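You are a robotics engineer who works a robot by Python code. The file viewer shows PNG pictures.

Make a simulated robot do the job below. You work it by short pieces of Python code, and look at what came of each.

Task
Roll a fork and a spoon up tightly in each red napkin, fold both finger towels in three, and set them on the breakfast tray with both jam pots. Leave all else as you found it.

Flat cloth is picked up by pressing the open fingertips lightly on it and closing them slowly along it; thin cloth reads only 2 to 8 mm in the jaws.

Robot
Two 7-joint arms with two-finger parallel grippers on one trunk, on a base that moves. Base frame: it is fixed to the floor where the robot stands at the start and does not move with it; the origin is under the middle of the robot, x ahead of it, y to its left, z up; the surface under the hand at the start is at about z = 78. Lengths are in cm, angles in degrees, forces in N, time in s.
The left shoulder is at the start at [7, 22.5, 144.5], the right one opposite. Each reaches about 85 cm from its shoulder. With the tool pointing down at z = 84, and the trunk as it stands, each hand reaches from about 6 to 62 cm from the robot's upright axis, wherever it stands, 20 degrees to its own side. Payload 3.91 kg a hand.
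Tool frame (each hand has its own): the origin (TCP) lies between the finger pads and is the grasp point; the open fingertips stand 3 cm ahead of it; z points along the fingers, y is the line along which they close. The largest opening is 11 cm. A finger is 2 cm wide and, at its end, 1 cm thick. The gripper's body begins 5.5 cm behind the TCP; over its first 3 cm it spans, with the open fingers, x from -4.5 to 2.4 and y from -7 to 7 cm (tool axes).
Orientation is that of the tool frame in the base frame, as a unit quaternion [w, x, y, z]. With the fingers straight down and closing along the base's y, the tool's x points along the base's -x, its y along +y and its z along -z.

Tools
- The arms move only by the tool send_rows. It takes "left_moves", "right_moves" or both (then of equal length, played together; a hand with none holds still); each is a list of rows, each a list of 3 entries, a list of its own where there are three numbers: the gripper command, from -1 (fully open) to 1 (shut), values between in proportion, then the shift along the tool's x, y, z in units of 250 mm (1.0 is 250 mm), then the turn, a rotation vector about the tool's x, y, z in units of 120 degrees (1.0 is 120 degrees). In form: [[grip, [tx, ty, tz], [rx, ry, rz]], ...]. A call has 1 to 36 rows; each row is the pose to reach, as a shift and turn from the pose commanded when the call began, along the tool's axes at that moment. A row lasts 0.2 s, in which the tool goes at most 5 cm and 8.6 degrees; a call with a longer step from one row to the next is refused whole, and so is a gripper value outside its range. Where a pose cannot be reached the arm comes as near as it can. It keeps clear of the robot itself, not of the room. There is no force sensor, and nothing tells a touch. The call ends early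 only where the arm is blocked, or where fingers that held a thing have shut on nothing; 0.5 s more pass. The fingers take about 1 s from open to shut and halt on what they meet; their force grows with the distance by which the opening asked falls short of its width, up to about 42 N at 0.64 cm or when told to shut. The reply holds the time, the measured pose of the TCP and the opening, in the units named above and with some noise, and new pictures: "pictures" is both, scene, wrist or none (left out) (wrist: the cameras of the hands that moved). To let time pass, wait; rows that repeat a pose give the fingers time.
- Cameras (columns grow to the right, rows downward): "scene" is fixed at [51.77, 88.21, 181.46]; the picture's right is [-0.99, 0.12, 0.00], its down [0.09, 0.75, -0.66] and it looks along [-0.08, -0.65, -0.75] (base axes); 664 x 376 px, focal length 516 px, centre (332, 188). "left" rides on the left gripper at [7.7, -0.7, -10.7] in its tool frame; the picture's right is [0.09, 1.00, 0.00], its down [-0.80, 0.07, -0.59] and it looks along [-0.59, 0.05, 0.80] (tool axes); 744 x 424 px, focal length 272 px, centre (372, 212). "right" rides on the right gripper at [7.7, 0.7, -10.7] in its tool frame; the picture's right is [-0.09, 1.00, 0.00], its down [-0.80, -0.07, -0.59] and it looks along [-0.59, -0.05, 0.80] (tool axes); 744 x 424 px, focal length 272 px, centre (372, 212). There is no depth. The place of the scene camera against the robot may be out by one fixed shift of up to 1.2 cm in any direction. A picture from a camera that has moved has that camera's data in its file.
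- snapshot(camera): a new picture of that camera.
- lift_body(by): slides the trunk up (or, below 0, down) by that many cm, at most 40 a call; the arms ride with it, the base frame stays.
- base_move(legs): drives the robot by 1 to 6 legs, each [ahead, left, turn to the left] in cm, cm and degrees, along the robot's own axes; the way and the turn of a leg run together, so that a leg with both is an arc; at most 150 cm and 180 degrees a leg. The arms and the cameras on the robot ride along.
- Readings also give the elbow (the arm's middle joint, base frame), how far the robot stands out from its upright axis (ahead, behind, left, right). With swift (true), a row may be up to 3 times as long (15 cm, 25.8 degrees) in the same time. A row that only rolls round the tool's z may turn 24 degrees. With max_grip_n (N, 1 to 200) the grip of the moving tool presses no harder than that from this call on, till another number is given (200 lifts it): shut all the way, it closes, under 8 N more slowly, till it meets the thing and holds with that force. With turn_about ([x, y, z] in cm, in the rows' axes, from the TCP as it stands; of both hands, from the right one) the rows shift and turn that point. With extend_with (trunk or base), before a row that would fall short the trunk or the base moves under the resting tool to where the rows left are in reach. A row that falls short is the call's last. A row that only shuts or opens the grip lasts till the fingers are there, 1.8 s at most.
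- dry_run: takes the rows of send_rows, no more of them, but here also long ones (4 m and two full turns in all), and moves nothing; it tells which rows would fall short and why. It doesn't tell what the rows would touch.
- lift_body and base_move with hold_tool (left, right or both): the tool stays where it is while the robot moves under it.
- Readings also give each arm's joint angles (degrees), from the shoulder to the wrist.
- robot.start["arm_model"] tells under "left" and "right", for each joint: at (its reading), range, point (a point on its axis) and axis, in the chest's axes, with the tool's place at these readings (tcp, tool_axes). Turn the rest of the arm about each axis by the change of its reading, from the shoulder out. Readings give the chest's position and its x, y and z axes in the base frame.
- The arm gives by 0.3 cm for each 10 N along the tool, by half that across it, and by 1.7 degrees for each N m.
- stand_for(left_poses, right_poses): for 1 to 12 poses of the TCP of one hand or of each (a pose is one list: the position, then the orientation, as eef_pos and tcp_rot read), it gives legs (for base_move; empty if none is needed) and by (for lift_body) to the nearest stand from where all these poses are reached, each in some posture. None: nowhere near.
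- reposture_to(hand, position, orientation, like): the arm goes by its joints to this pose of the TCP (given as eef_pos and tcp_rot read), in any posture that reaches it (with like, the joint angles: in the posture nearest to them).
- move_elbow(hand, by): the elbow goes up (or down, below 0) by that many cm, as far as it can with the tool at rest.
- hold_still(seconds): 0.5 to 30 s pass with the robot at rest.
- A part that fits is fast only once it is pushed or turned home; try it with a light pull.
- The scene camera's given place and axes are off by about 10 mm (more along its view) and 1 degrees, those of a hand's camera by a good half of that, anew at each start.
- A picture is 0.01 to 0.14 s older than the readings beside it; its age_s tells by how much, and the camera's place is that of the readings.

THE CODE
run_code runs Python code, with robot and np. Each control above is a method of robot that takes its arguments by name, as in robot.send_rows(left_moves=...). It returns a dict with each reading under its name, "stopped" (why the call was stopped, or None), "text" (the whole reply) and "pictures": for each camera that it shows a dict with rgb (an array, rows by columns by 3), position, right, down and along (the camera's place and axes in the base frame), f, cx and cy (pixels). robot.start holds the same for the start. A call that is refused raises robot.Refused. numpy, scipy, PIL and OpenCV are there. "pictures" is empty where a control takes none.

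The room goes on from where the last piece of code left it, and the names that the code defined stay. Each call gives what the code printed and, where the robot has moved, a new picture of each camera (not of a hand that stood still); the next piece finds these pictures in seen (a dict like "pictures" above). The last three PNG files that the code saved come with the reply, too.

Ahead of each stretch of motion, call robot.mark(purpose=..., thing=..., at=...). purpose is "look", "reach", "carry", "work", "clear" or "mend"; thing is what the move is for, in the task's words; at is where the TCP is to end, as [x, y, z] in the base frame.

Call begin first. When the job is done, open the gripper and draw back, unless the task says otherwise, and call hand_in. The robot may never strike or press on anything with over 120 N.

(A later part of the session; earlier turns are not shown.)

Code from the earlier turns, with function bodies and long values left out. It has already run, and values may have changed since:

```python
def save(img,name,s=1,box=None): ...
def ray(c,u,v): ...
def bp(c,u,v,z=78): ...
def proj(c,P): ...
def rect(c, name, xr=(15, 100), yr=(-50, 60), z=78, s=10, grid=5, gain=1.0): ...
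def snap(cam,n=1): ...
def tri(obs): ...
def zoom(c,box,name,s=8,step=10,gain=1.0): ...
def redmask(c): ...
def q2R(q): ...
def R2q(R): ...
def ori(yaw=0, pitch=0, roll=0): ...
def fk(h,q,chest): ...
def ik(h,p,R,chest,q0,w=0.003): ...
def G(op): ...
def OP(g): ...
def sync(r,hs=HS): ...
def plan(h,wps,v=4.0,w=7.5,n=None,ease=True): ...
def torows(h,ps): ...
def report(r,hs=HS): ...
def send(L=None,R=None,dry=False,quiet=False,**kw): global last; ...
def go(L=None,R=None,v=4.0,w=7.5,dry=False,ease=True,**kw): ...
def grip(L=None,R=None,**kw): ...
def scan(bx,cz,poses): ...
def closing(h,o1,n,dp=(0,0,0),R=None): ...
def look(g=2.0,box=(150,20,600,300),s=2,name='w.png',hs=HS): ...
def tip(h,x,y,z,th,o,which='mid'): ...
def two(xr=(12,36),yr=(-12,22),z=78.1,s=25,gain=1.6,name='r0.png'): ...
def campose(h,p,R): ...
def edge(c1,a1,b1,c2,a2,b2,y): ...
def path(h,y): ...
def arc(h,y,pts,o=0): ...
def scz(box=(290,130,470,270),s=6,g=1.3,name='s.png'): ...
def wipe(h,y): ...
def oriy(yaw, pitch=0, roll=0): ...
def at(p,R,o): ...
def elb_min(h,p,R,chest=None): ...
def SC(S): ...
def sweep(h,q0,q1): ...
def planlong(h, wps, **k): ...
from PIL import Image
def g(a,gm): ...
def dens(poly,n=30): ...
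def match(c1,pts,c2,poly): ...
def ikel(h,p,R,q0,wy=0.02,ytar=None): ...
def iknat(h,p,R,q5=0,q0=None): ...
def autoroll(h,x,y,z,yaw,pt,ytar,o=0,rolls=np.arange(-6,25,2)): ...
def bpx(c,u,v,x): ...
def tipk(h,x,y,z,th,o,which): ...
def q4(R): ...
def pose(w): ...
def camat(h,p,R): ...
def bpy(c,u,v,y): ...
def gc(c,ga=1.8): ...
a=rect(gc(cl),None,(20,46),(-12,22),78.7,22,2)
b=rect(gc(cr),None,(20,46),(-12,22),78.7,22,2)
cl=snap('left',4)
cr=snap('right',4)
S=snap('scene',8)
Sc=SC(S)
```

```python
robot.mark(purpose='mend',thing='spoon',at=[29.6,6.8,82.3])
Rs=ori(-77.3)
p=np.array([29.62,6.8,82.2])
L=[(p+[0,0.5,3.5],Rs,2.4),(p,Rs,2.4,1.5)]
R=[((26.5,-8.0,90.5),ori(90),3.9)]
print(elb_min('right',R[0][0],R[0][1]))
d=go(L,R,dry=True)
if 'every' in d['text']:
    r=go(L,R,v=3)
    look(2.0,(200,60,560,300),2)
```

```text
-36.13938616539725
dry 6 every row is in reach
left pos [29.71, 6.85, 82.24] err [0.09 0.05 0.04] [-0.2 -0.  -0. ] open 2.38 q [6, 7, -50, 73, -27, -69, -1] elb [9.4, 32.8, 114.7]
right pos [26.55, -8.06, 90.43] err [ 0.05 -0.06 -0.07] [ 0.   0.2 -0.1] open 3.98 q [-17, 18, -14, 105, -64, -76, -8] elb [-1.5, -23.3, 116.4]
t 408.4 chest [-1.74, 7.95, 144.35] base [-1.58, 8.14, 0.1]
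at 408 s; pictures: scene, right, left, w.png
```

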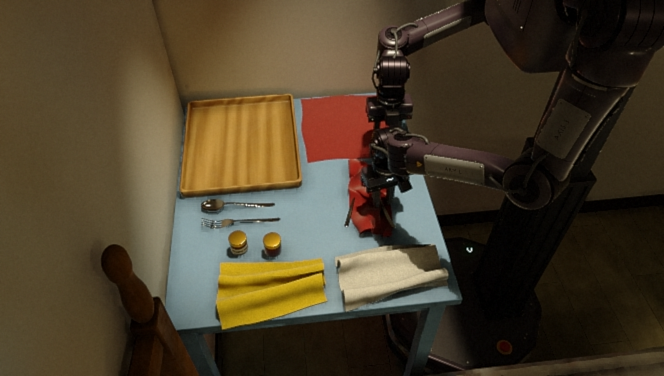

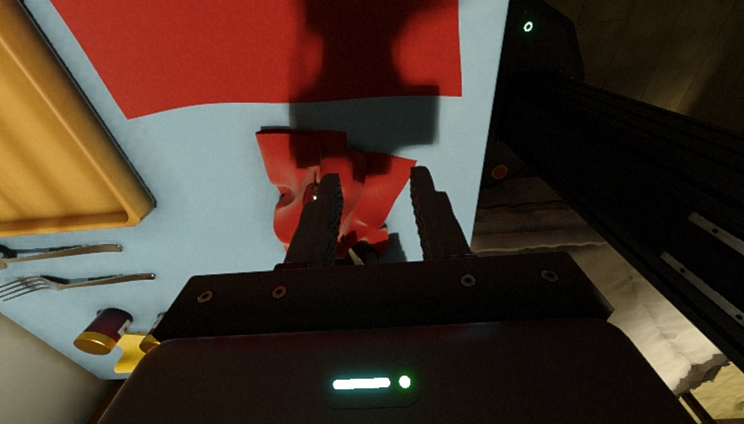

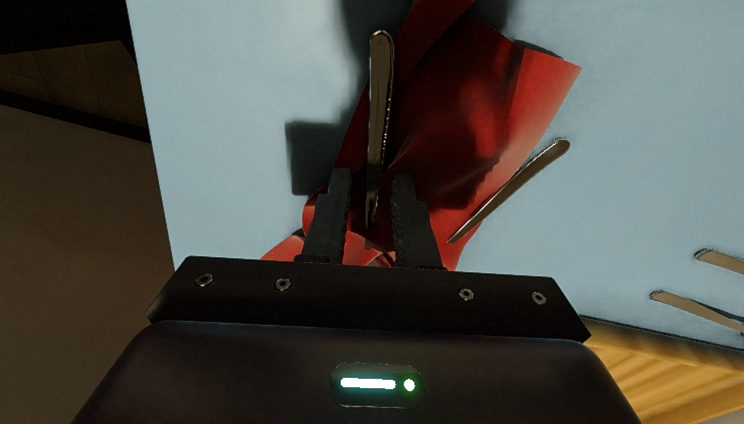

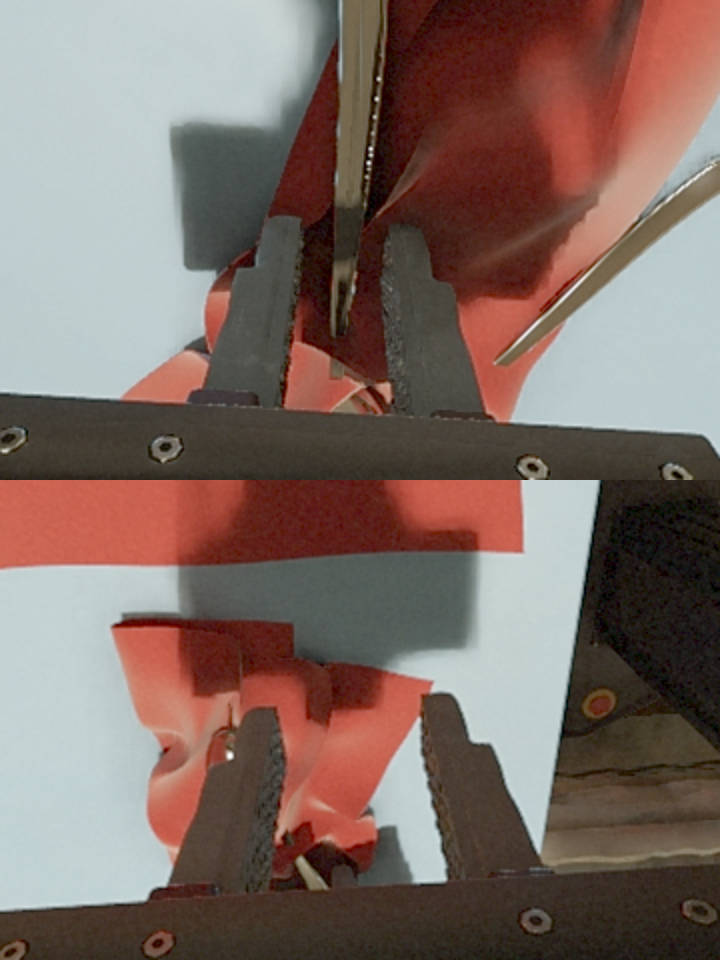

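```python
r=grip(L=0,max_grip_n=15)
if r['left_gripper_opening' if 'left_gripper_opening' in r else [k for k in r if 'left' in k and 'open' in k][0]]>0.4:
    r=go([(p+[0,0,5.5],None,None)],v=1.5)
look(2.0,(200,40,560,300),2); S=scz((310,130,440,250),7)
print([k for k in r])
```

```text
left pos [29.7, 6.87, 82.21] err [0.08 0.07 0.01] [ 0.3  0.  -0. ] open 0.13 q [6, 7, -50, 73, -27, -70, -1] elb [9.5, 32.8, 114.7]
t 410.3 chest [-1.72, 7.95, 144.35] base [-1.58, 8.14, 0.1]
['stopped', 'text', 'time', 'left_eef_pos', 'left_tcp_rot', 'left_opening', 'left_joint angles', 'left_elbow', 'right_eef_pos', 'right_tcp_rot', 'right_opening', 'right_joint angles', 'right_elbow', "left joints allow a turn about the tool's z of", 'trunk travel left (down, up)', 'robot x, y, heading', 'stands out', 'chest position', 'chest axes', 'pictures']
at 411 s; pictures: scene, left, w.png, s.png
```

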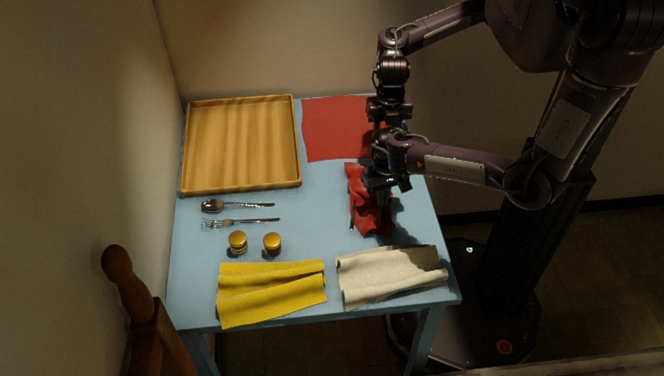

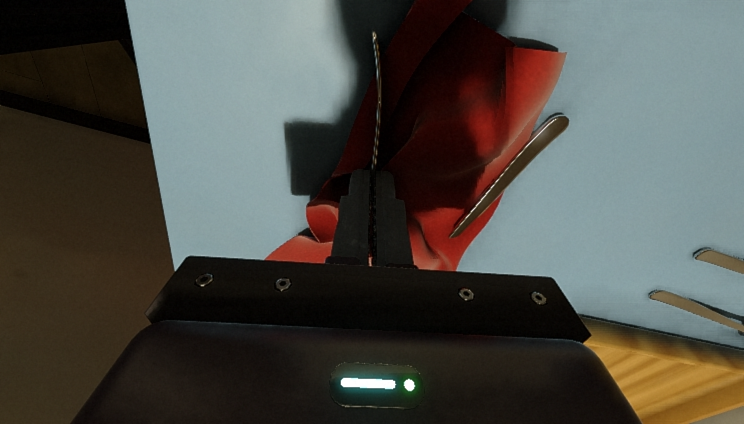

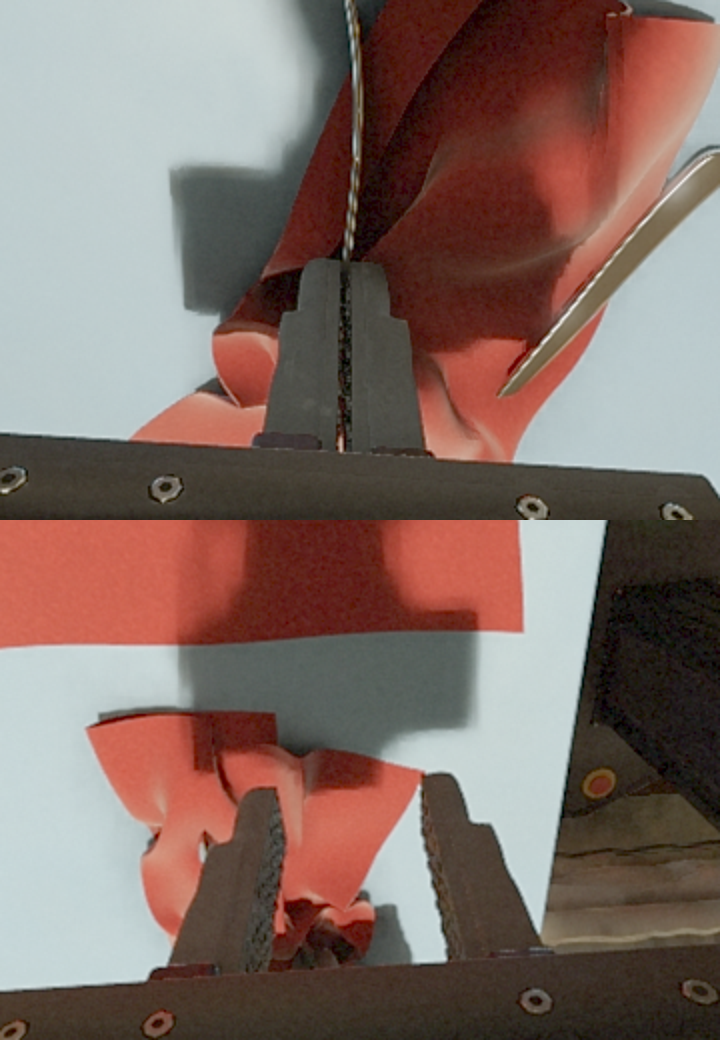

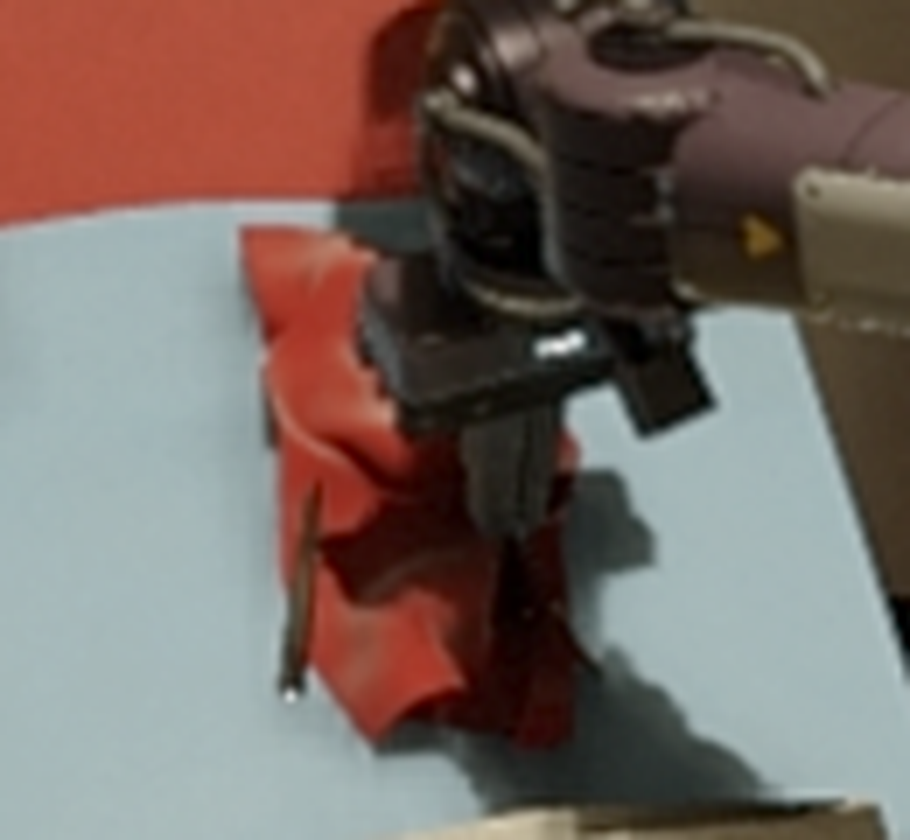

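```python
r=go([(p+[0,0,5.5],None,None)],v=1.5)
look(2.0,(200,40,560,300),2); S=scz((310,130,440,250),7)
```

```text
left pos [29.6, 6.83, 87.7] err [-0.02  0.03  0.  ] [ 0.2  0.  -0. ] open 0.18 q [1, 7, -44, 85, -33, -80, -1] elb [7.1, 32.8, 114.5]
t 413.2 chest [-1.74, 7.94, 144.35] base [-1.58, 8.14, 0.1]
at 414 s; pictures: scene, left, w.png, s.png
```

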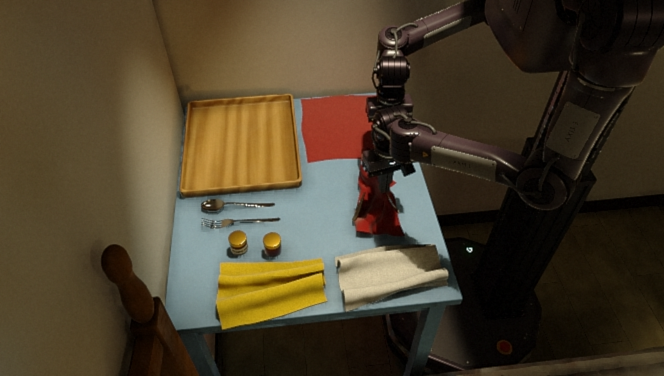

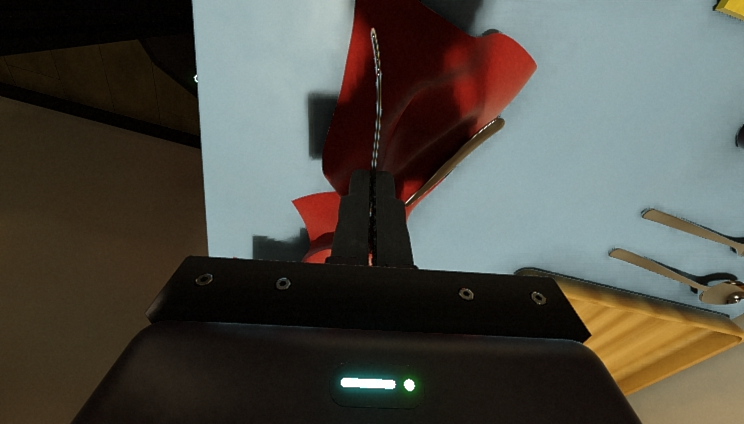

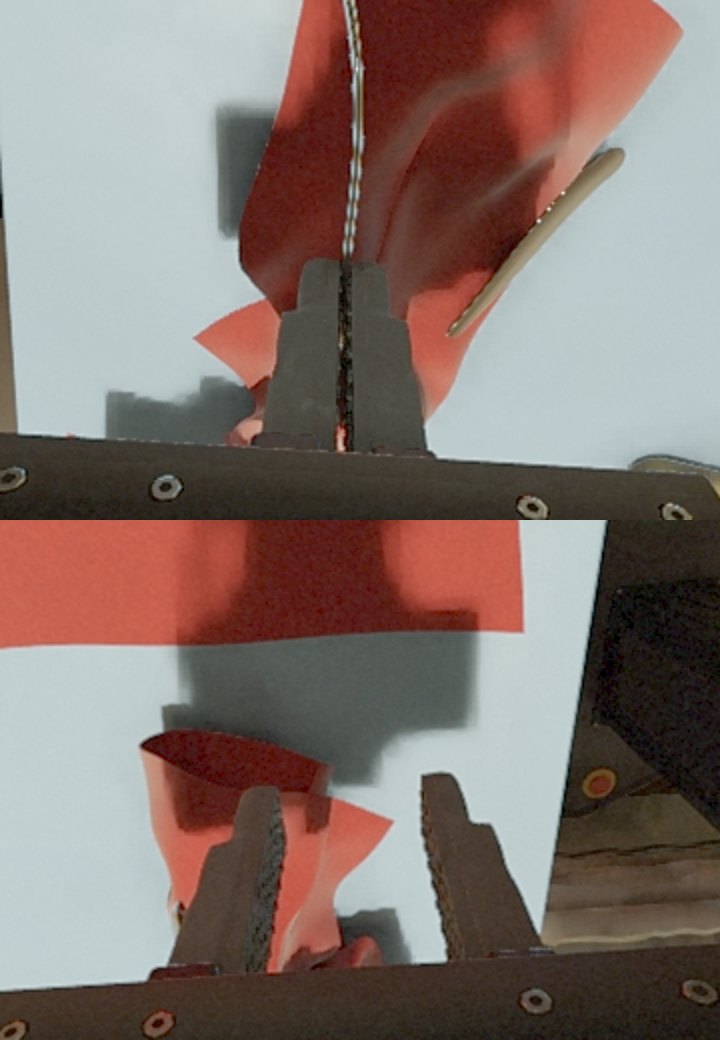

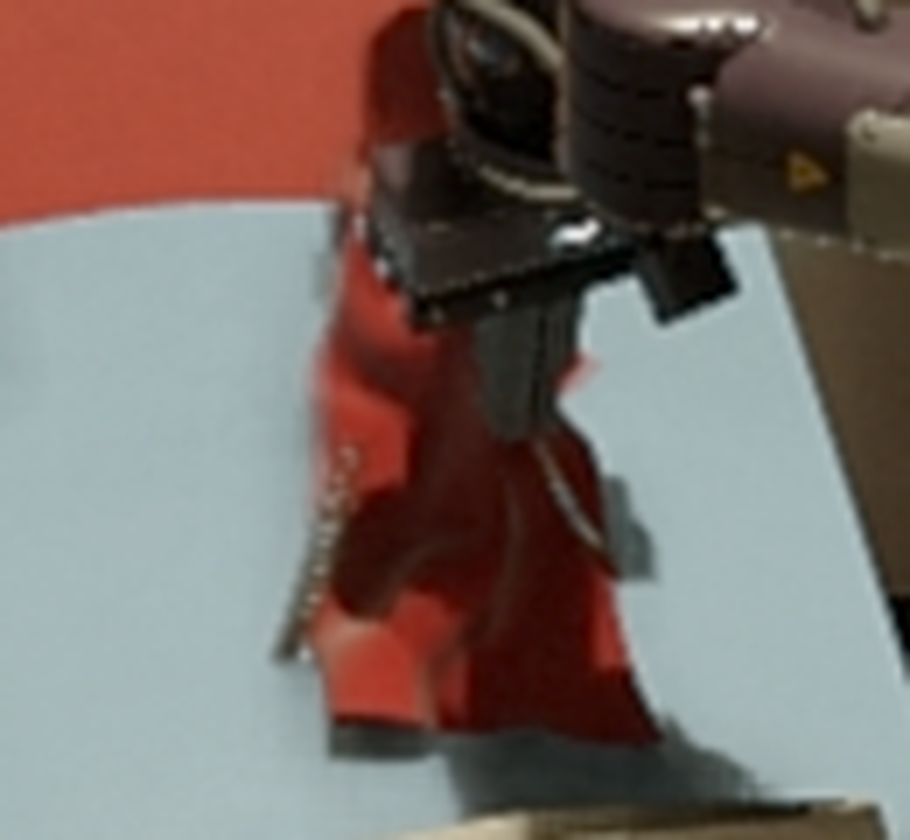

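```python
cl=snap('left',3); cr=snap('right',3); S=snap('scene',6); Sc=SC(S)
zoom(gc(cl,2.2),(280,0,560,275),'a.png',4)
zoom(gc(cr,2.2),(250,120,430,280),'b.png',6)
zoom(gc(S,1.8),(335,140,425,250),'c.png',9)
```

```text
at 418 s; pictures: a.png, b.png, c.png
```

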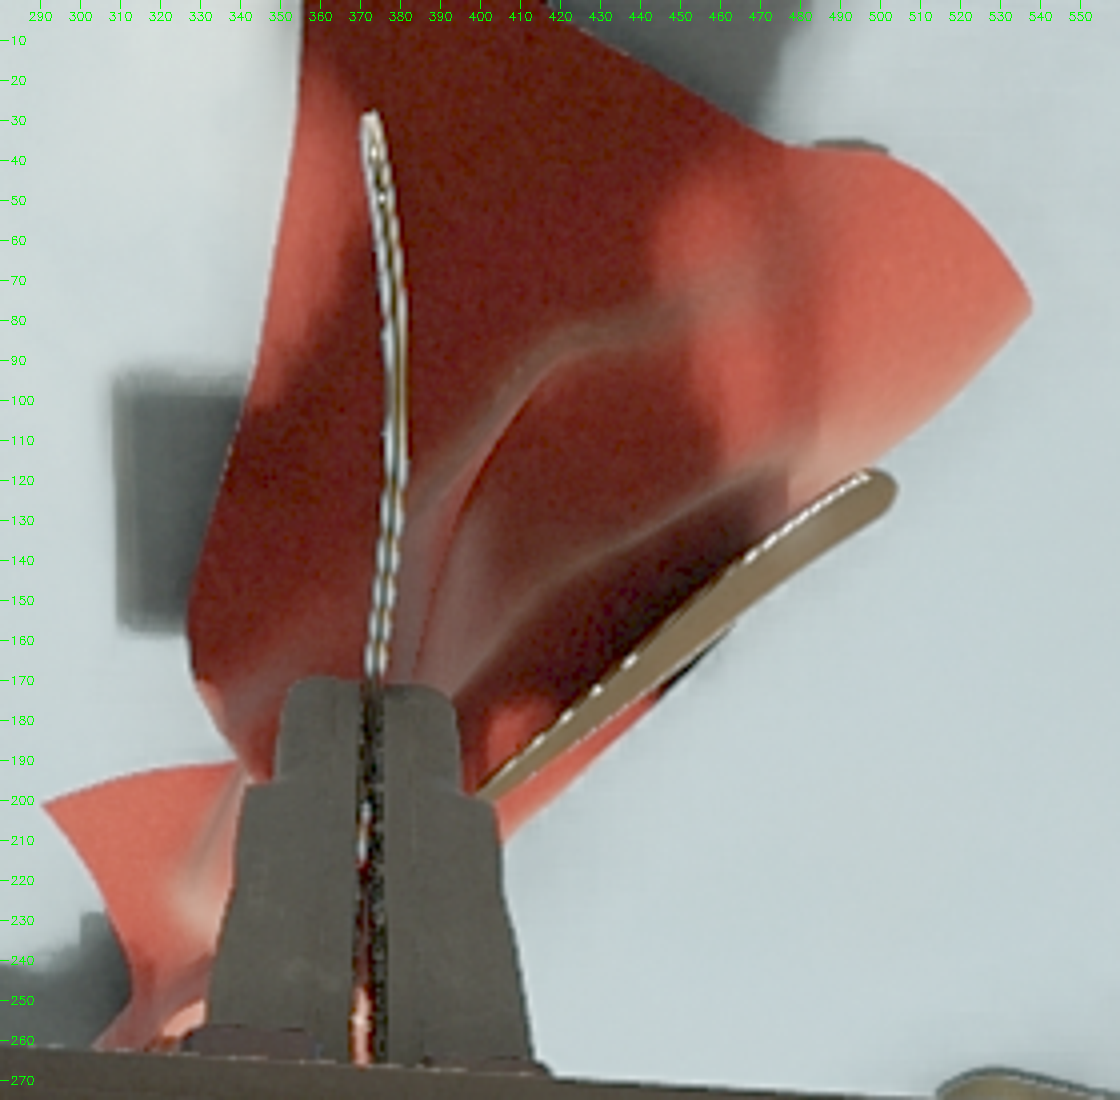

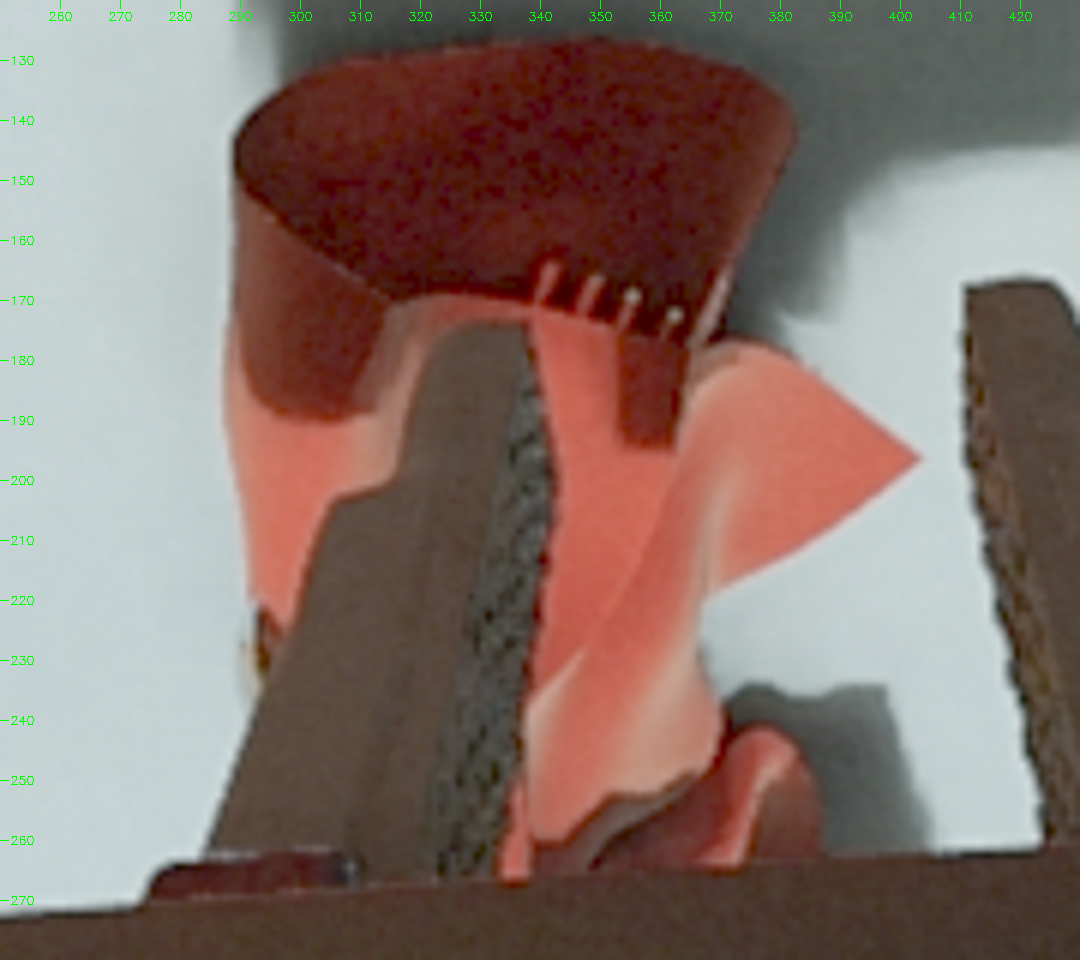

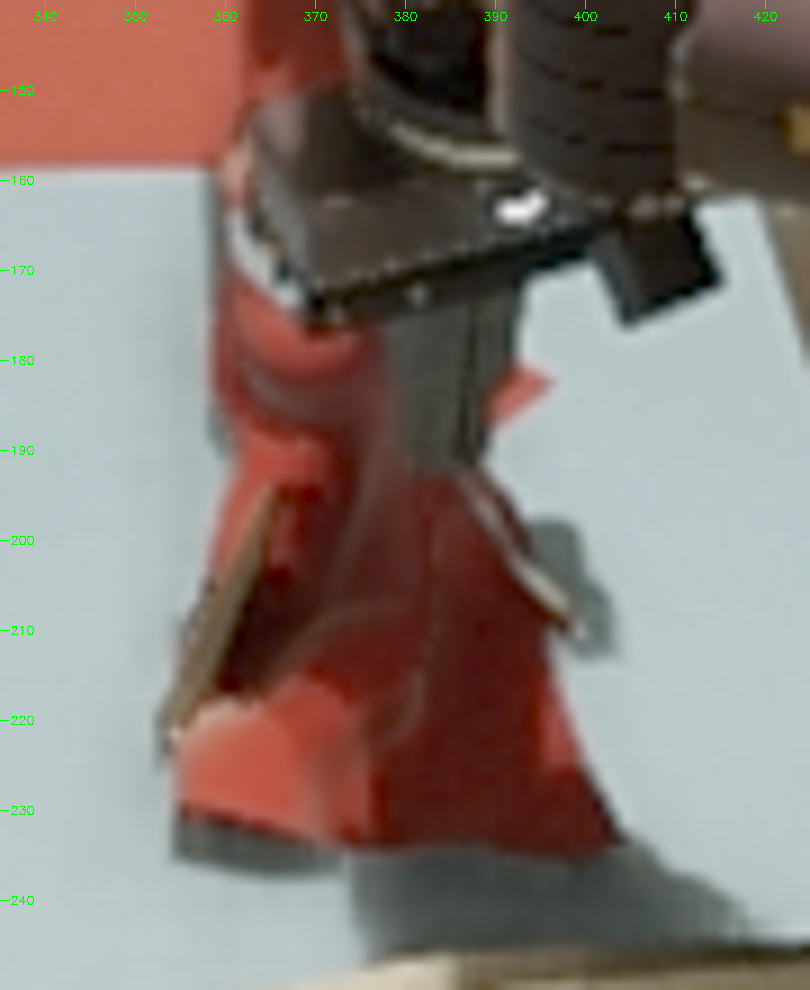

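```python
robot.mark(purpose='mend',thing='spoon',at=[32.5,-11,88])
w=at((32.3,-10,85.5),ori(90,0,30),4.5)
print(w[0],elb_min('right',w[0],w[1]))
d=go(None,[w],dry=True)
if 'every' in d['text']:
    r=go(None,[w],v=3)
    cr=snap('right',3); zoom(gc(cr,2.2),(250,60,490,280),'b.png',5)
```

```text
[ 32.3        -11.5         88.09807621] -38.421603655206525
dry 5 every row is in reach
right pos [32.39, -11.6, 88.0] err [ 0.09 -0.1  -0.1 ] [-0.   0.2  0. ] open 4.46 q [-7, 21, 1, 82, -77, -38, -18] elb [3.6, -25.0, 116.2]
t 419.6 chest [-1.65, 7.85, 144.28] base [-1.58, 8.14, 0.1]
at 420 s; pictures: scene, right, b.png
```

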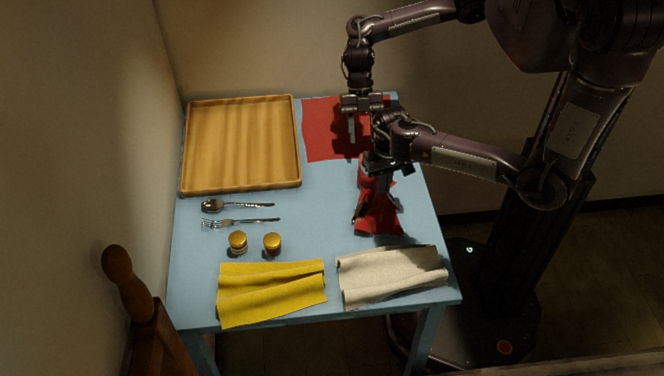

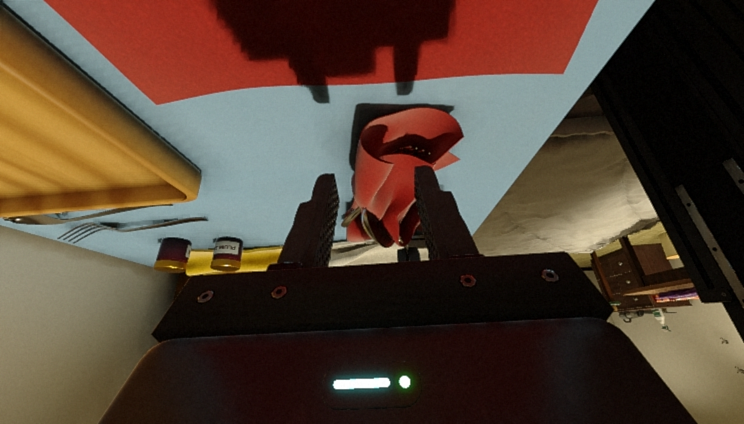

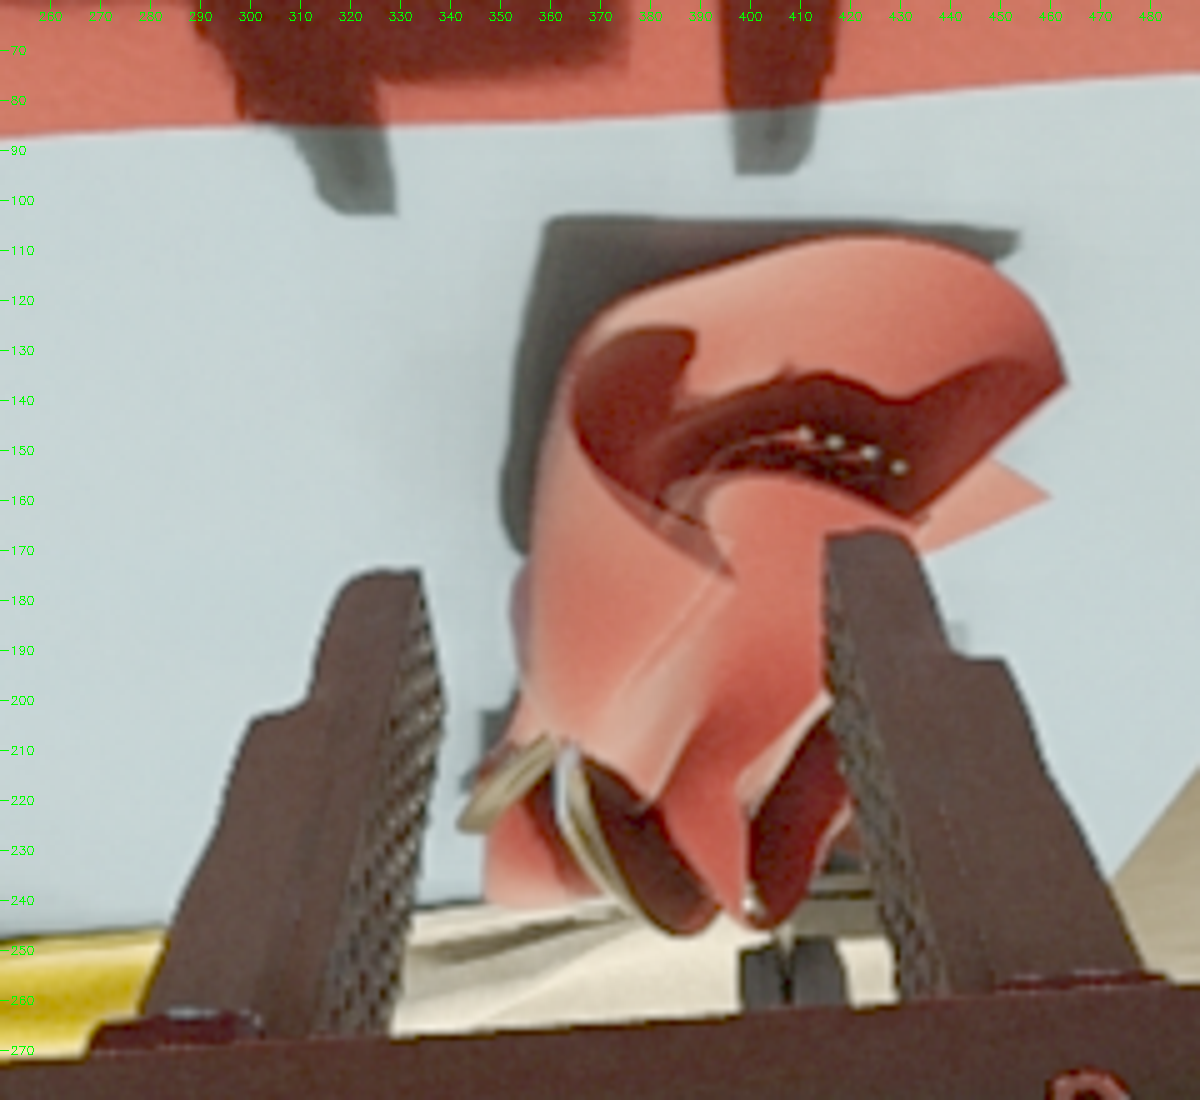

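```python
for u,v,y in [(364,215,-3.8),(375,229,-1.0),(387,247,-1.0),(400,243,3.5),(407,248,5.8)]:
    print((u,v),np.round(bpy(cr,u,v,y),2))
Rg=ori(103,0,30)
w=at((32.3,-4.6,88.0),Rg,3.2)
r=go(None,[w],v=2.5)
cr2=snap('right',3); Image.fromarray(zoom(gc(cr2,2.2),(280,110,470,280),None,6)).save('b.png')
```

```text
(364, 215) [33.42 -3.8  85.07]
(375, 229) [32.74 -1.   85.29]
(387, 247) [31.79 -1.   86.99]
(400, 243) [30.46  3.5  85.36]
(407, 248) [29.64  5.8  85.28]
right pos [32.34, -6.15, 90.58] err [ 0.04 -0.05 -0.02] [ 0.2 -0.2  0.1] open 3.37 q [-6, 26, -12, 91, -72, -34, -18] elb [4.3, -27.1, 117.1]
t 422.1 chest [-1.68, 7.94, 144.33] base [-1.58, 8.14, 0.1]
at 422 s; pictures: scene, right, b.png
```

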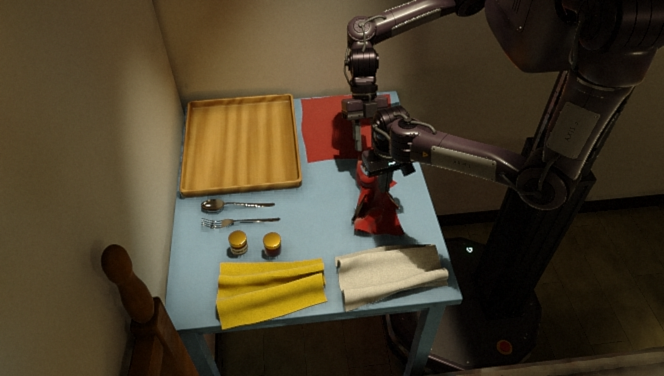

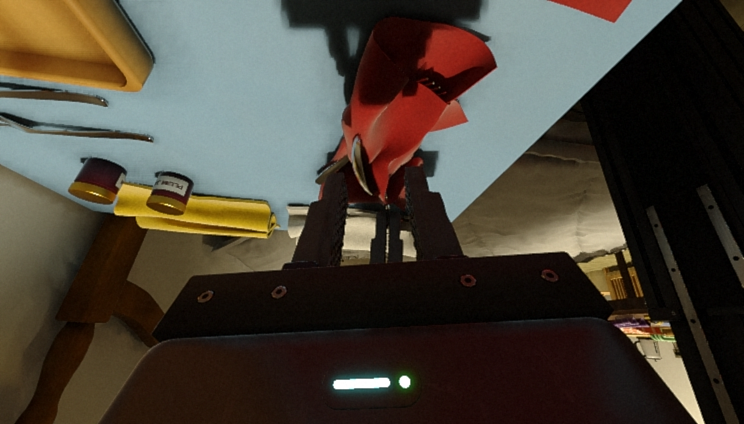

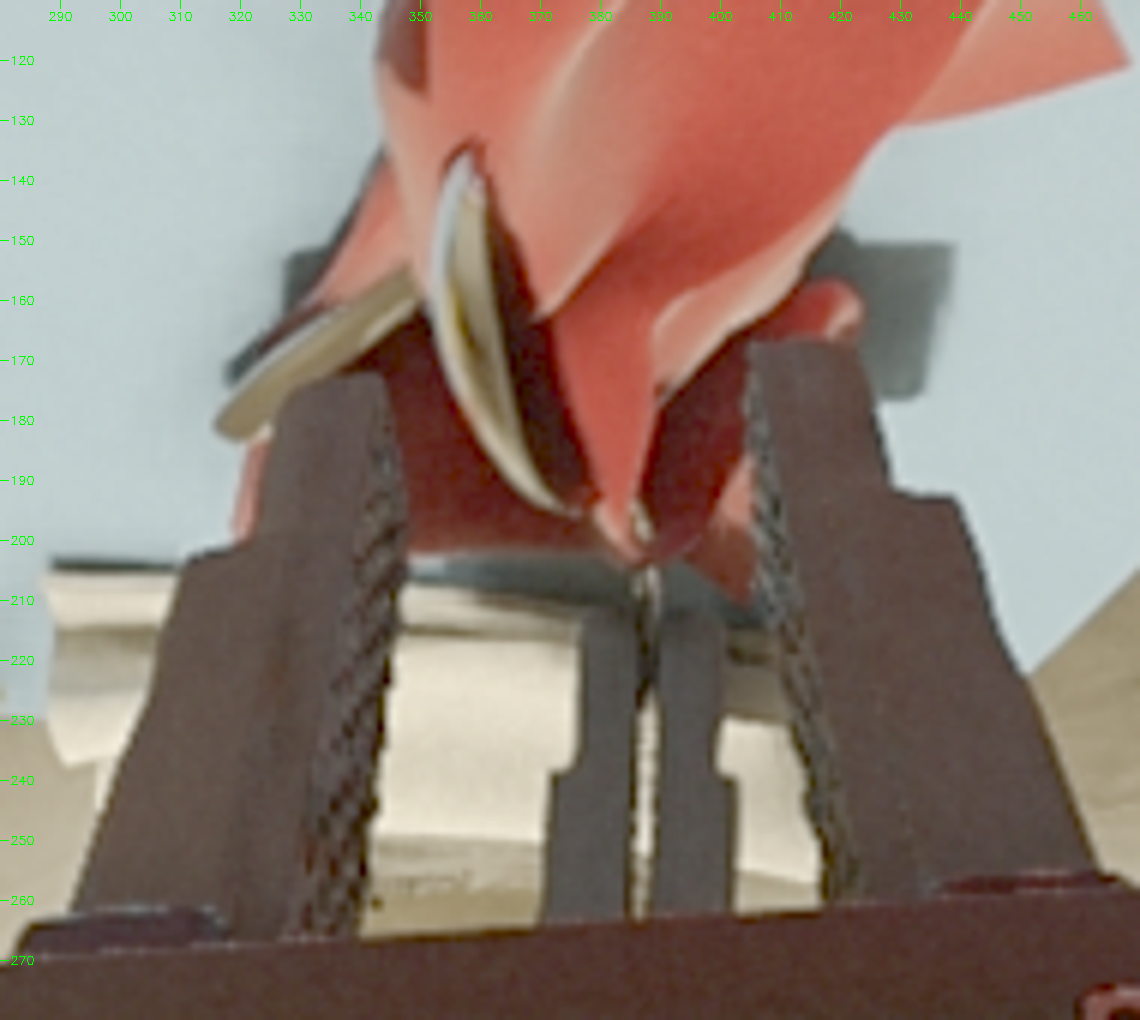

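```python
for nm,o in {'tip/lower':[(cr,363,209),(cr2,358,134)],'upper':[(cr,387,247),(cr2,375,196)],'fold':[(cr,400,245),(cr2,386,203)],'ridge':[(cr,379,222),(cr2,370,164)],'Ltips':[(cr,407,248),(cr2,388,213)]}.items():
    p_,e=tri(o); print(nm,np.round(p_,2),e)
```

```text
tip/lower [33.4  -4.59 84.91] [array([0., 0.]), array([-0.1,  0. ])]
upper [31.73 -0.36 86.85] [array([0.8, 0.4]), array([-0.9, -0.5])]
fold [30.45  2.63 85.86] [array([0.7, 0.3]), array([-0.8, -0.5])]
ridge [32.31 -1.3  84.78] [array([0.3, 0.1]), array([-0.3, -0.2])]
Ltips [29.57  6.52 85.09] [array([0.1, 0.1]), array([-0.1, -0.1])]
at 422 s; pictures: none, as the robot has not moved
```

```python
Rg=ori(110,0,30)
w=at((32.95,-2.6,85.1),Rg,2.8)
r=go(None,[w],v=1.5)
r=grip(R=0,max_grip_n=15)
cr=snap('right',3); Image.fromarray(zoom(gc(cr,2.2),(280,90,470,280),None,5)).save('b.png')
```

```text
right pos [33.01, -4.2, 87.67] err [ 0.06 -0.1  -0.03] [0.  0.  0.2] open 2.77 q [-3, 24, -17, 84, -66, -34, -30] elb [5.6, -26.1, 116.6]
t 424.0 chest [-1.67, 7.93, 144.33] base [-1.58, 8.14, 0.1]
right pos [33.02, -4.18, 87.66] err [ 0.07 -0.08 -0.04] [-0.   0.  -0.2] open 0.0 q [-3, 24, -17, 85, -66, -34, -30] elb [5.5, -26.1, 116.6]
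t 425.9 chest [-1.66, 7.93, 144.33] base [-1.58, 8.14, 0.1]
at 426 s; pictures: scene, right, b.png
```

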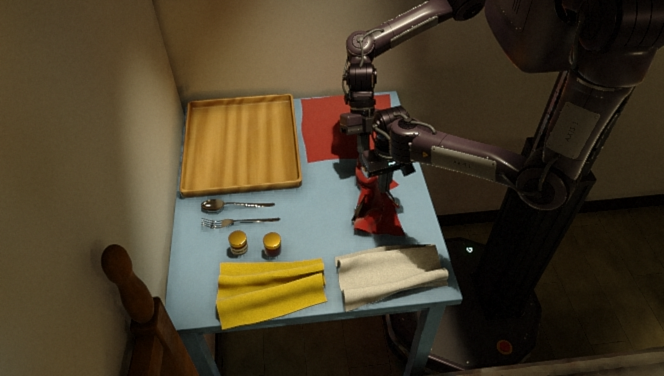

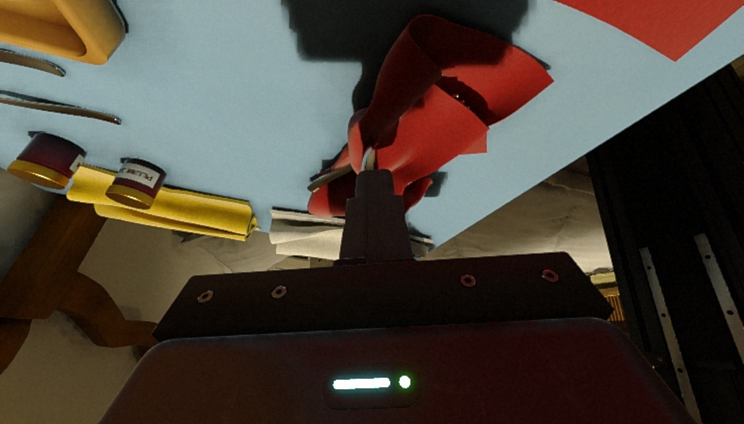

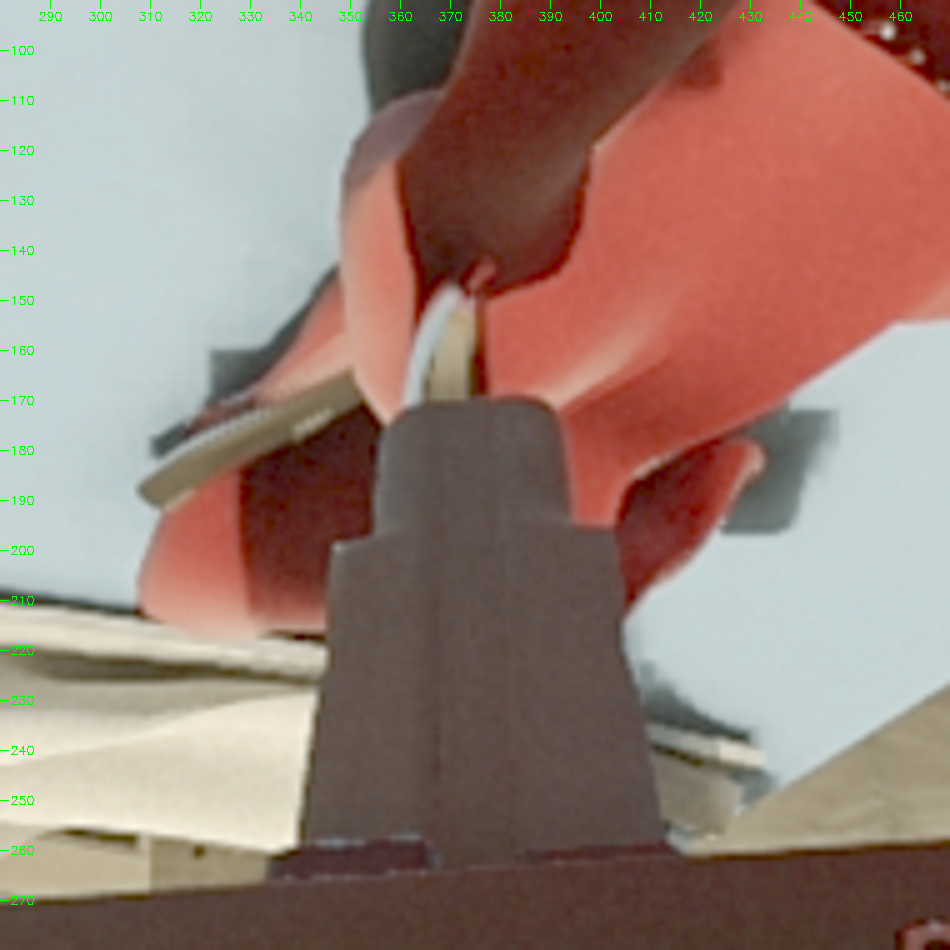

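```python
robot.mark(purpose='mend',thing='spoon',at=[31.5,7.5,82.5])
Rl=ori(-77.3,24)
L=[(None,None,None),at((30.3,7.5,80.0),Rl,None)+(1.5,)]
R=[at((32.6,-6.0,87.0),ori(103,0,12),5.0)]
d=go(L,R,dry=True)
if 'every' in d['text']:
    r=go(L,R,v=2,w=6)
    look(2.0,(200,20,560,300),2)
```

```text
dry 6 every row is in reach
left pos [31.53, 7.54, 82.73] err [ 0.01  0.04 -0.01] [-0.  -0.2  0. ] open 0.2 q [23, -8, -29, 37, -64, -73, 11] elb [18.2, 25.5, 117.9]
right pos [32.65, -6.67, 89.92] err [ 0.05 -0.05 -0.01] [0.1 0.2 0. ] open 4.97 q [-2, 24, -20, 94, -72, -55, -10] elb [6.0, -26.3, 116.7]
t 429.0 chest [-1.66, 7.94, 144.34] base [-1.58, 8.14, 0.1]
at 429 s; pictures: scene, right, left, w.png
```

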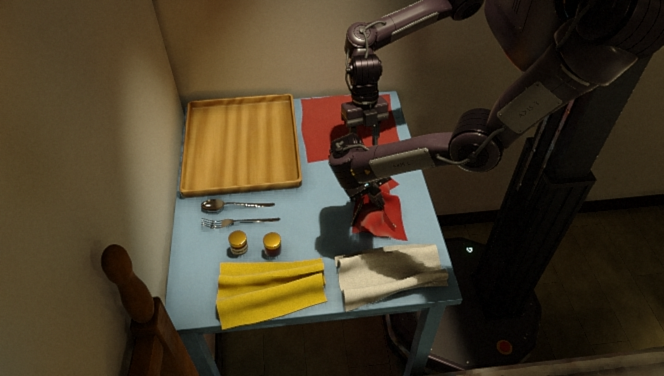

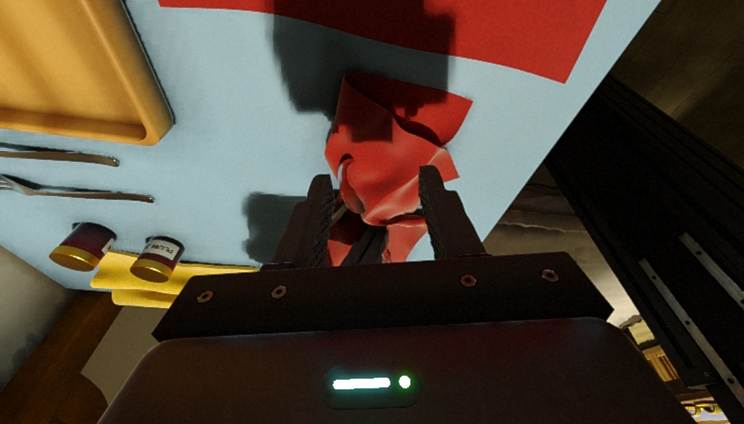

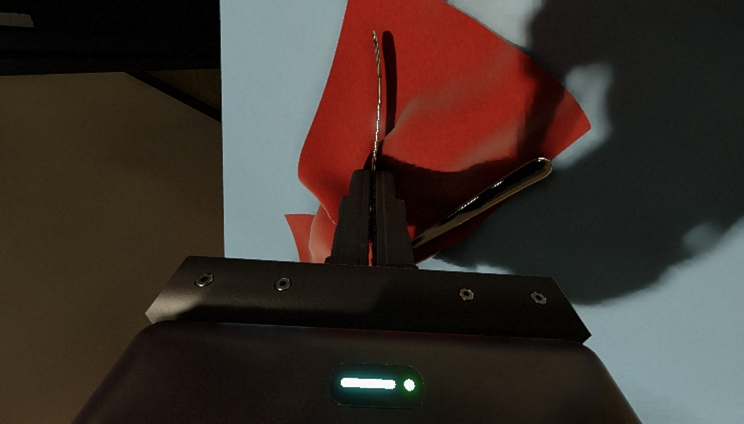

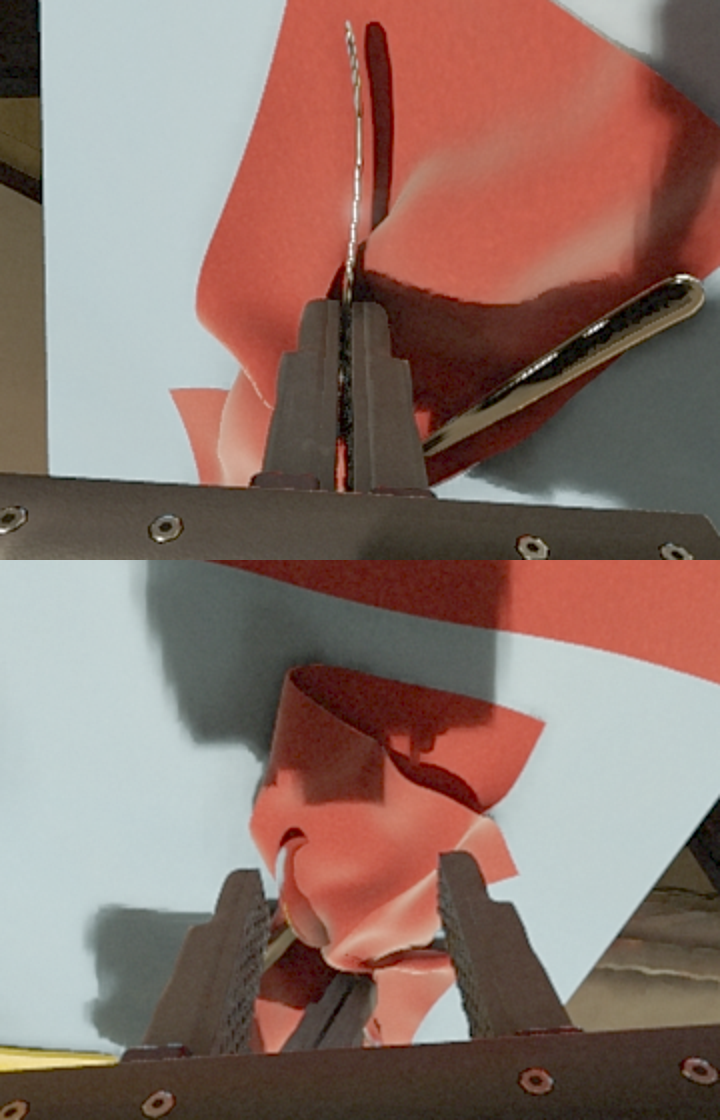

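```python
r=grip(L=2.2,quiet=True)
L=[at((31.5,8.0,83.5),ori(-80,18),2.2)+(2,),at((31.5,15.0,85.5),ori(-90,0),2.2)]
r=go(L,None,v=3)
robot.hold_still(seconds=1.0)
cl=snap('left',3); cr=snap('right',3)
zoom(gc(cl,2.2),(280,70,530,275),'a.png',4)
zoom(gc(cr,2.2),(290,50,490,280),'b.png',5)
```

```text
left pos [31.55, 14.97, 88.59] err [ 0.05 -0.03  0.09] [-0.  0. -0.] open 2.2 q [4, 15, -36, 88, -64, -73, 9] elb [8.8, 37.3, 115.3]
t 432.3 chest [-1.63, 7.91, 144.29] base [-1.58, 8.14, 0.1]
at 433 s; pictures: scene, left, a.png, b.png
```

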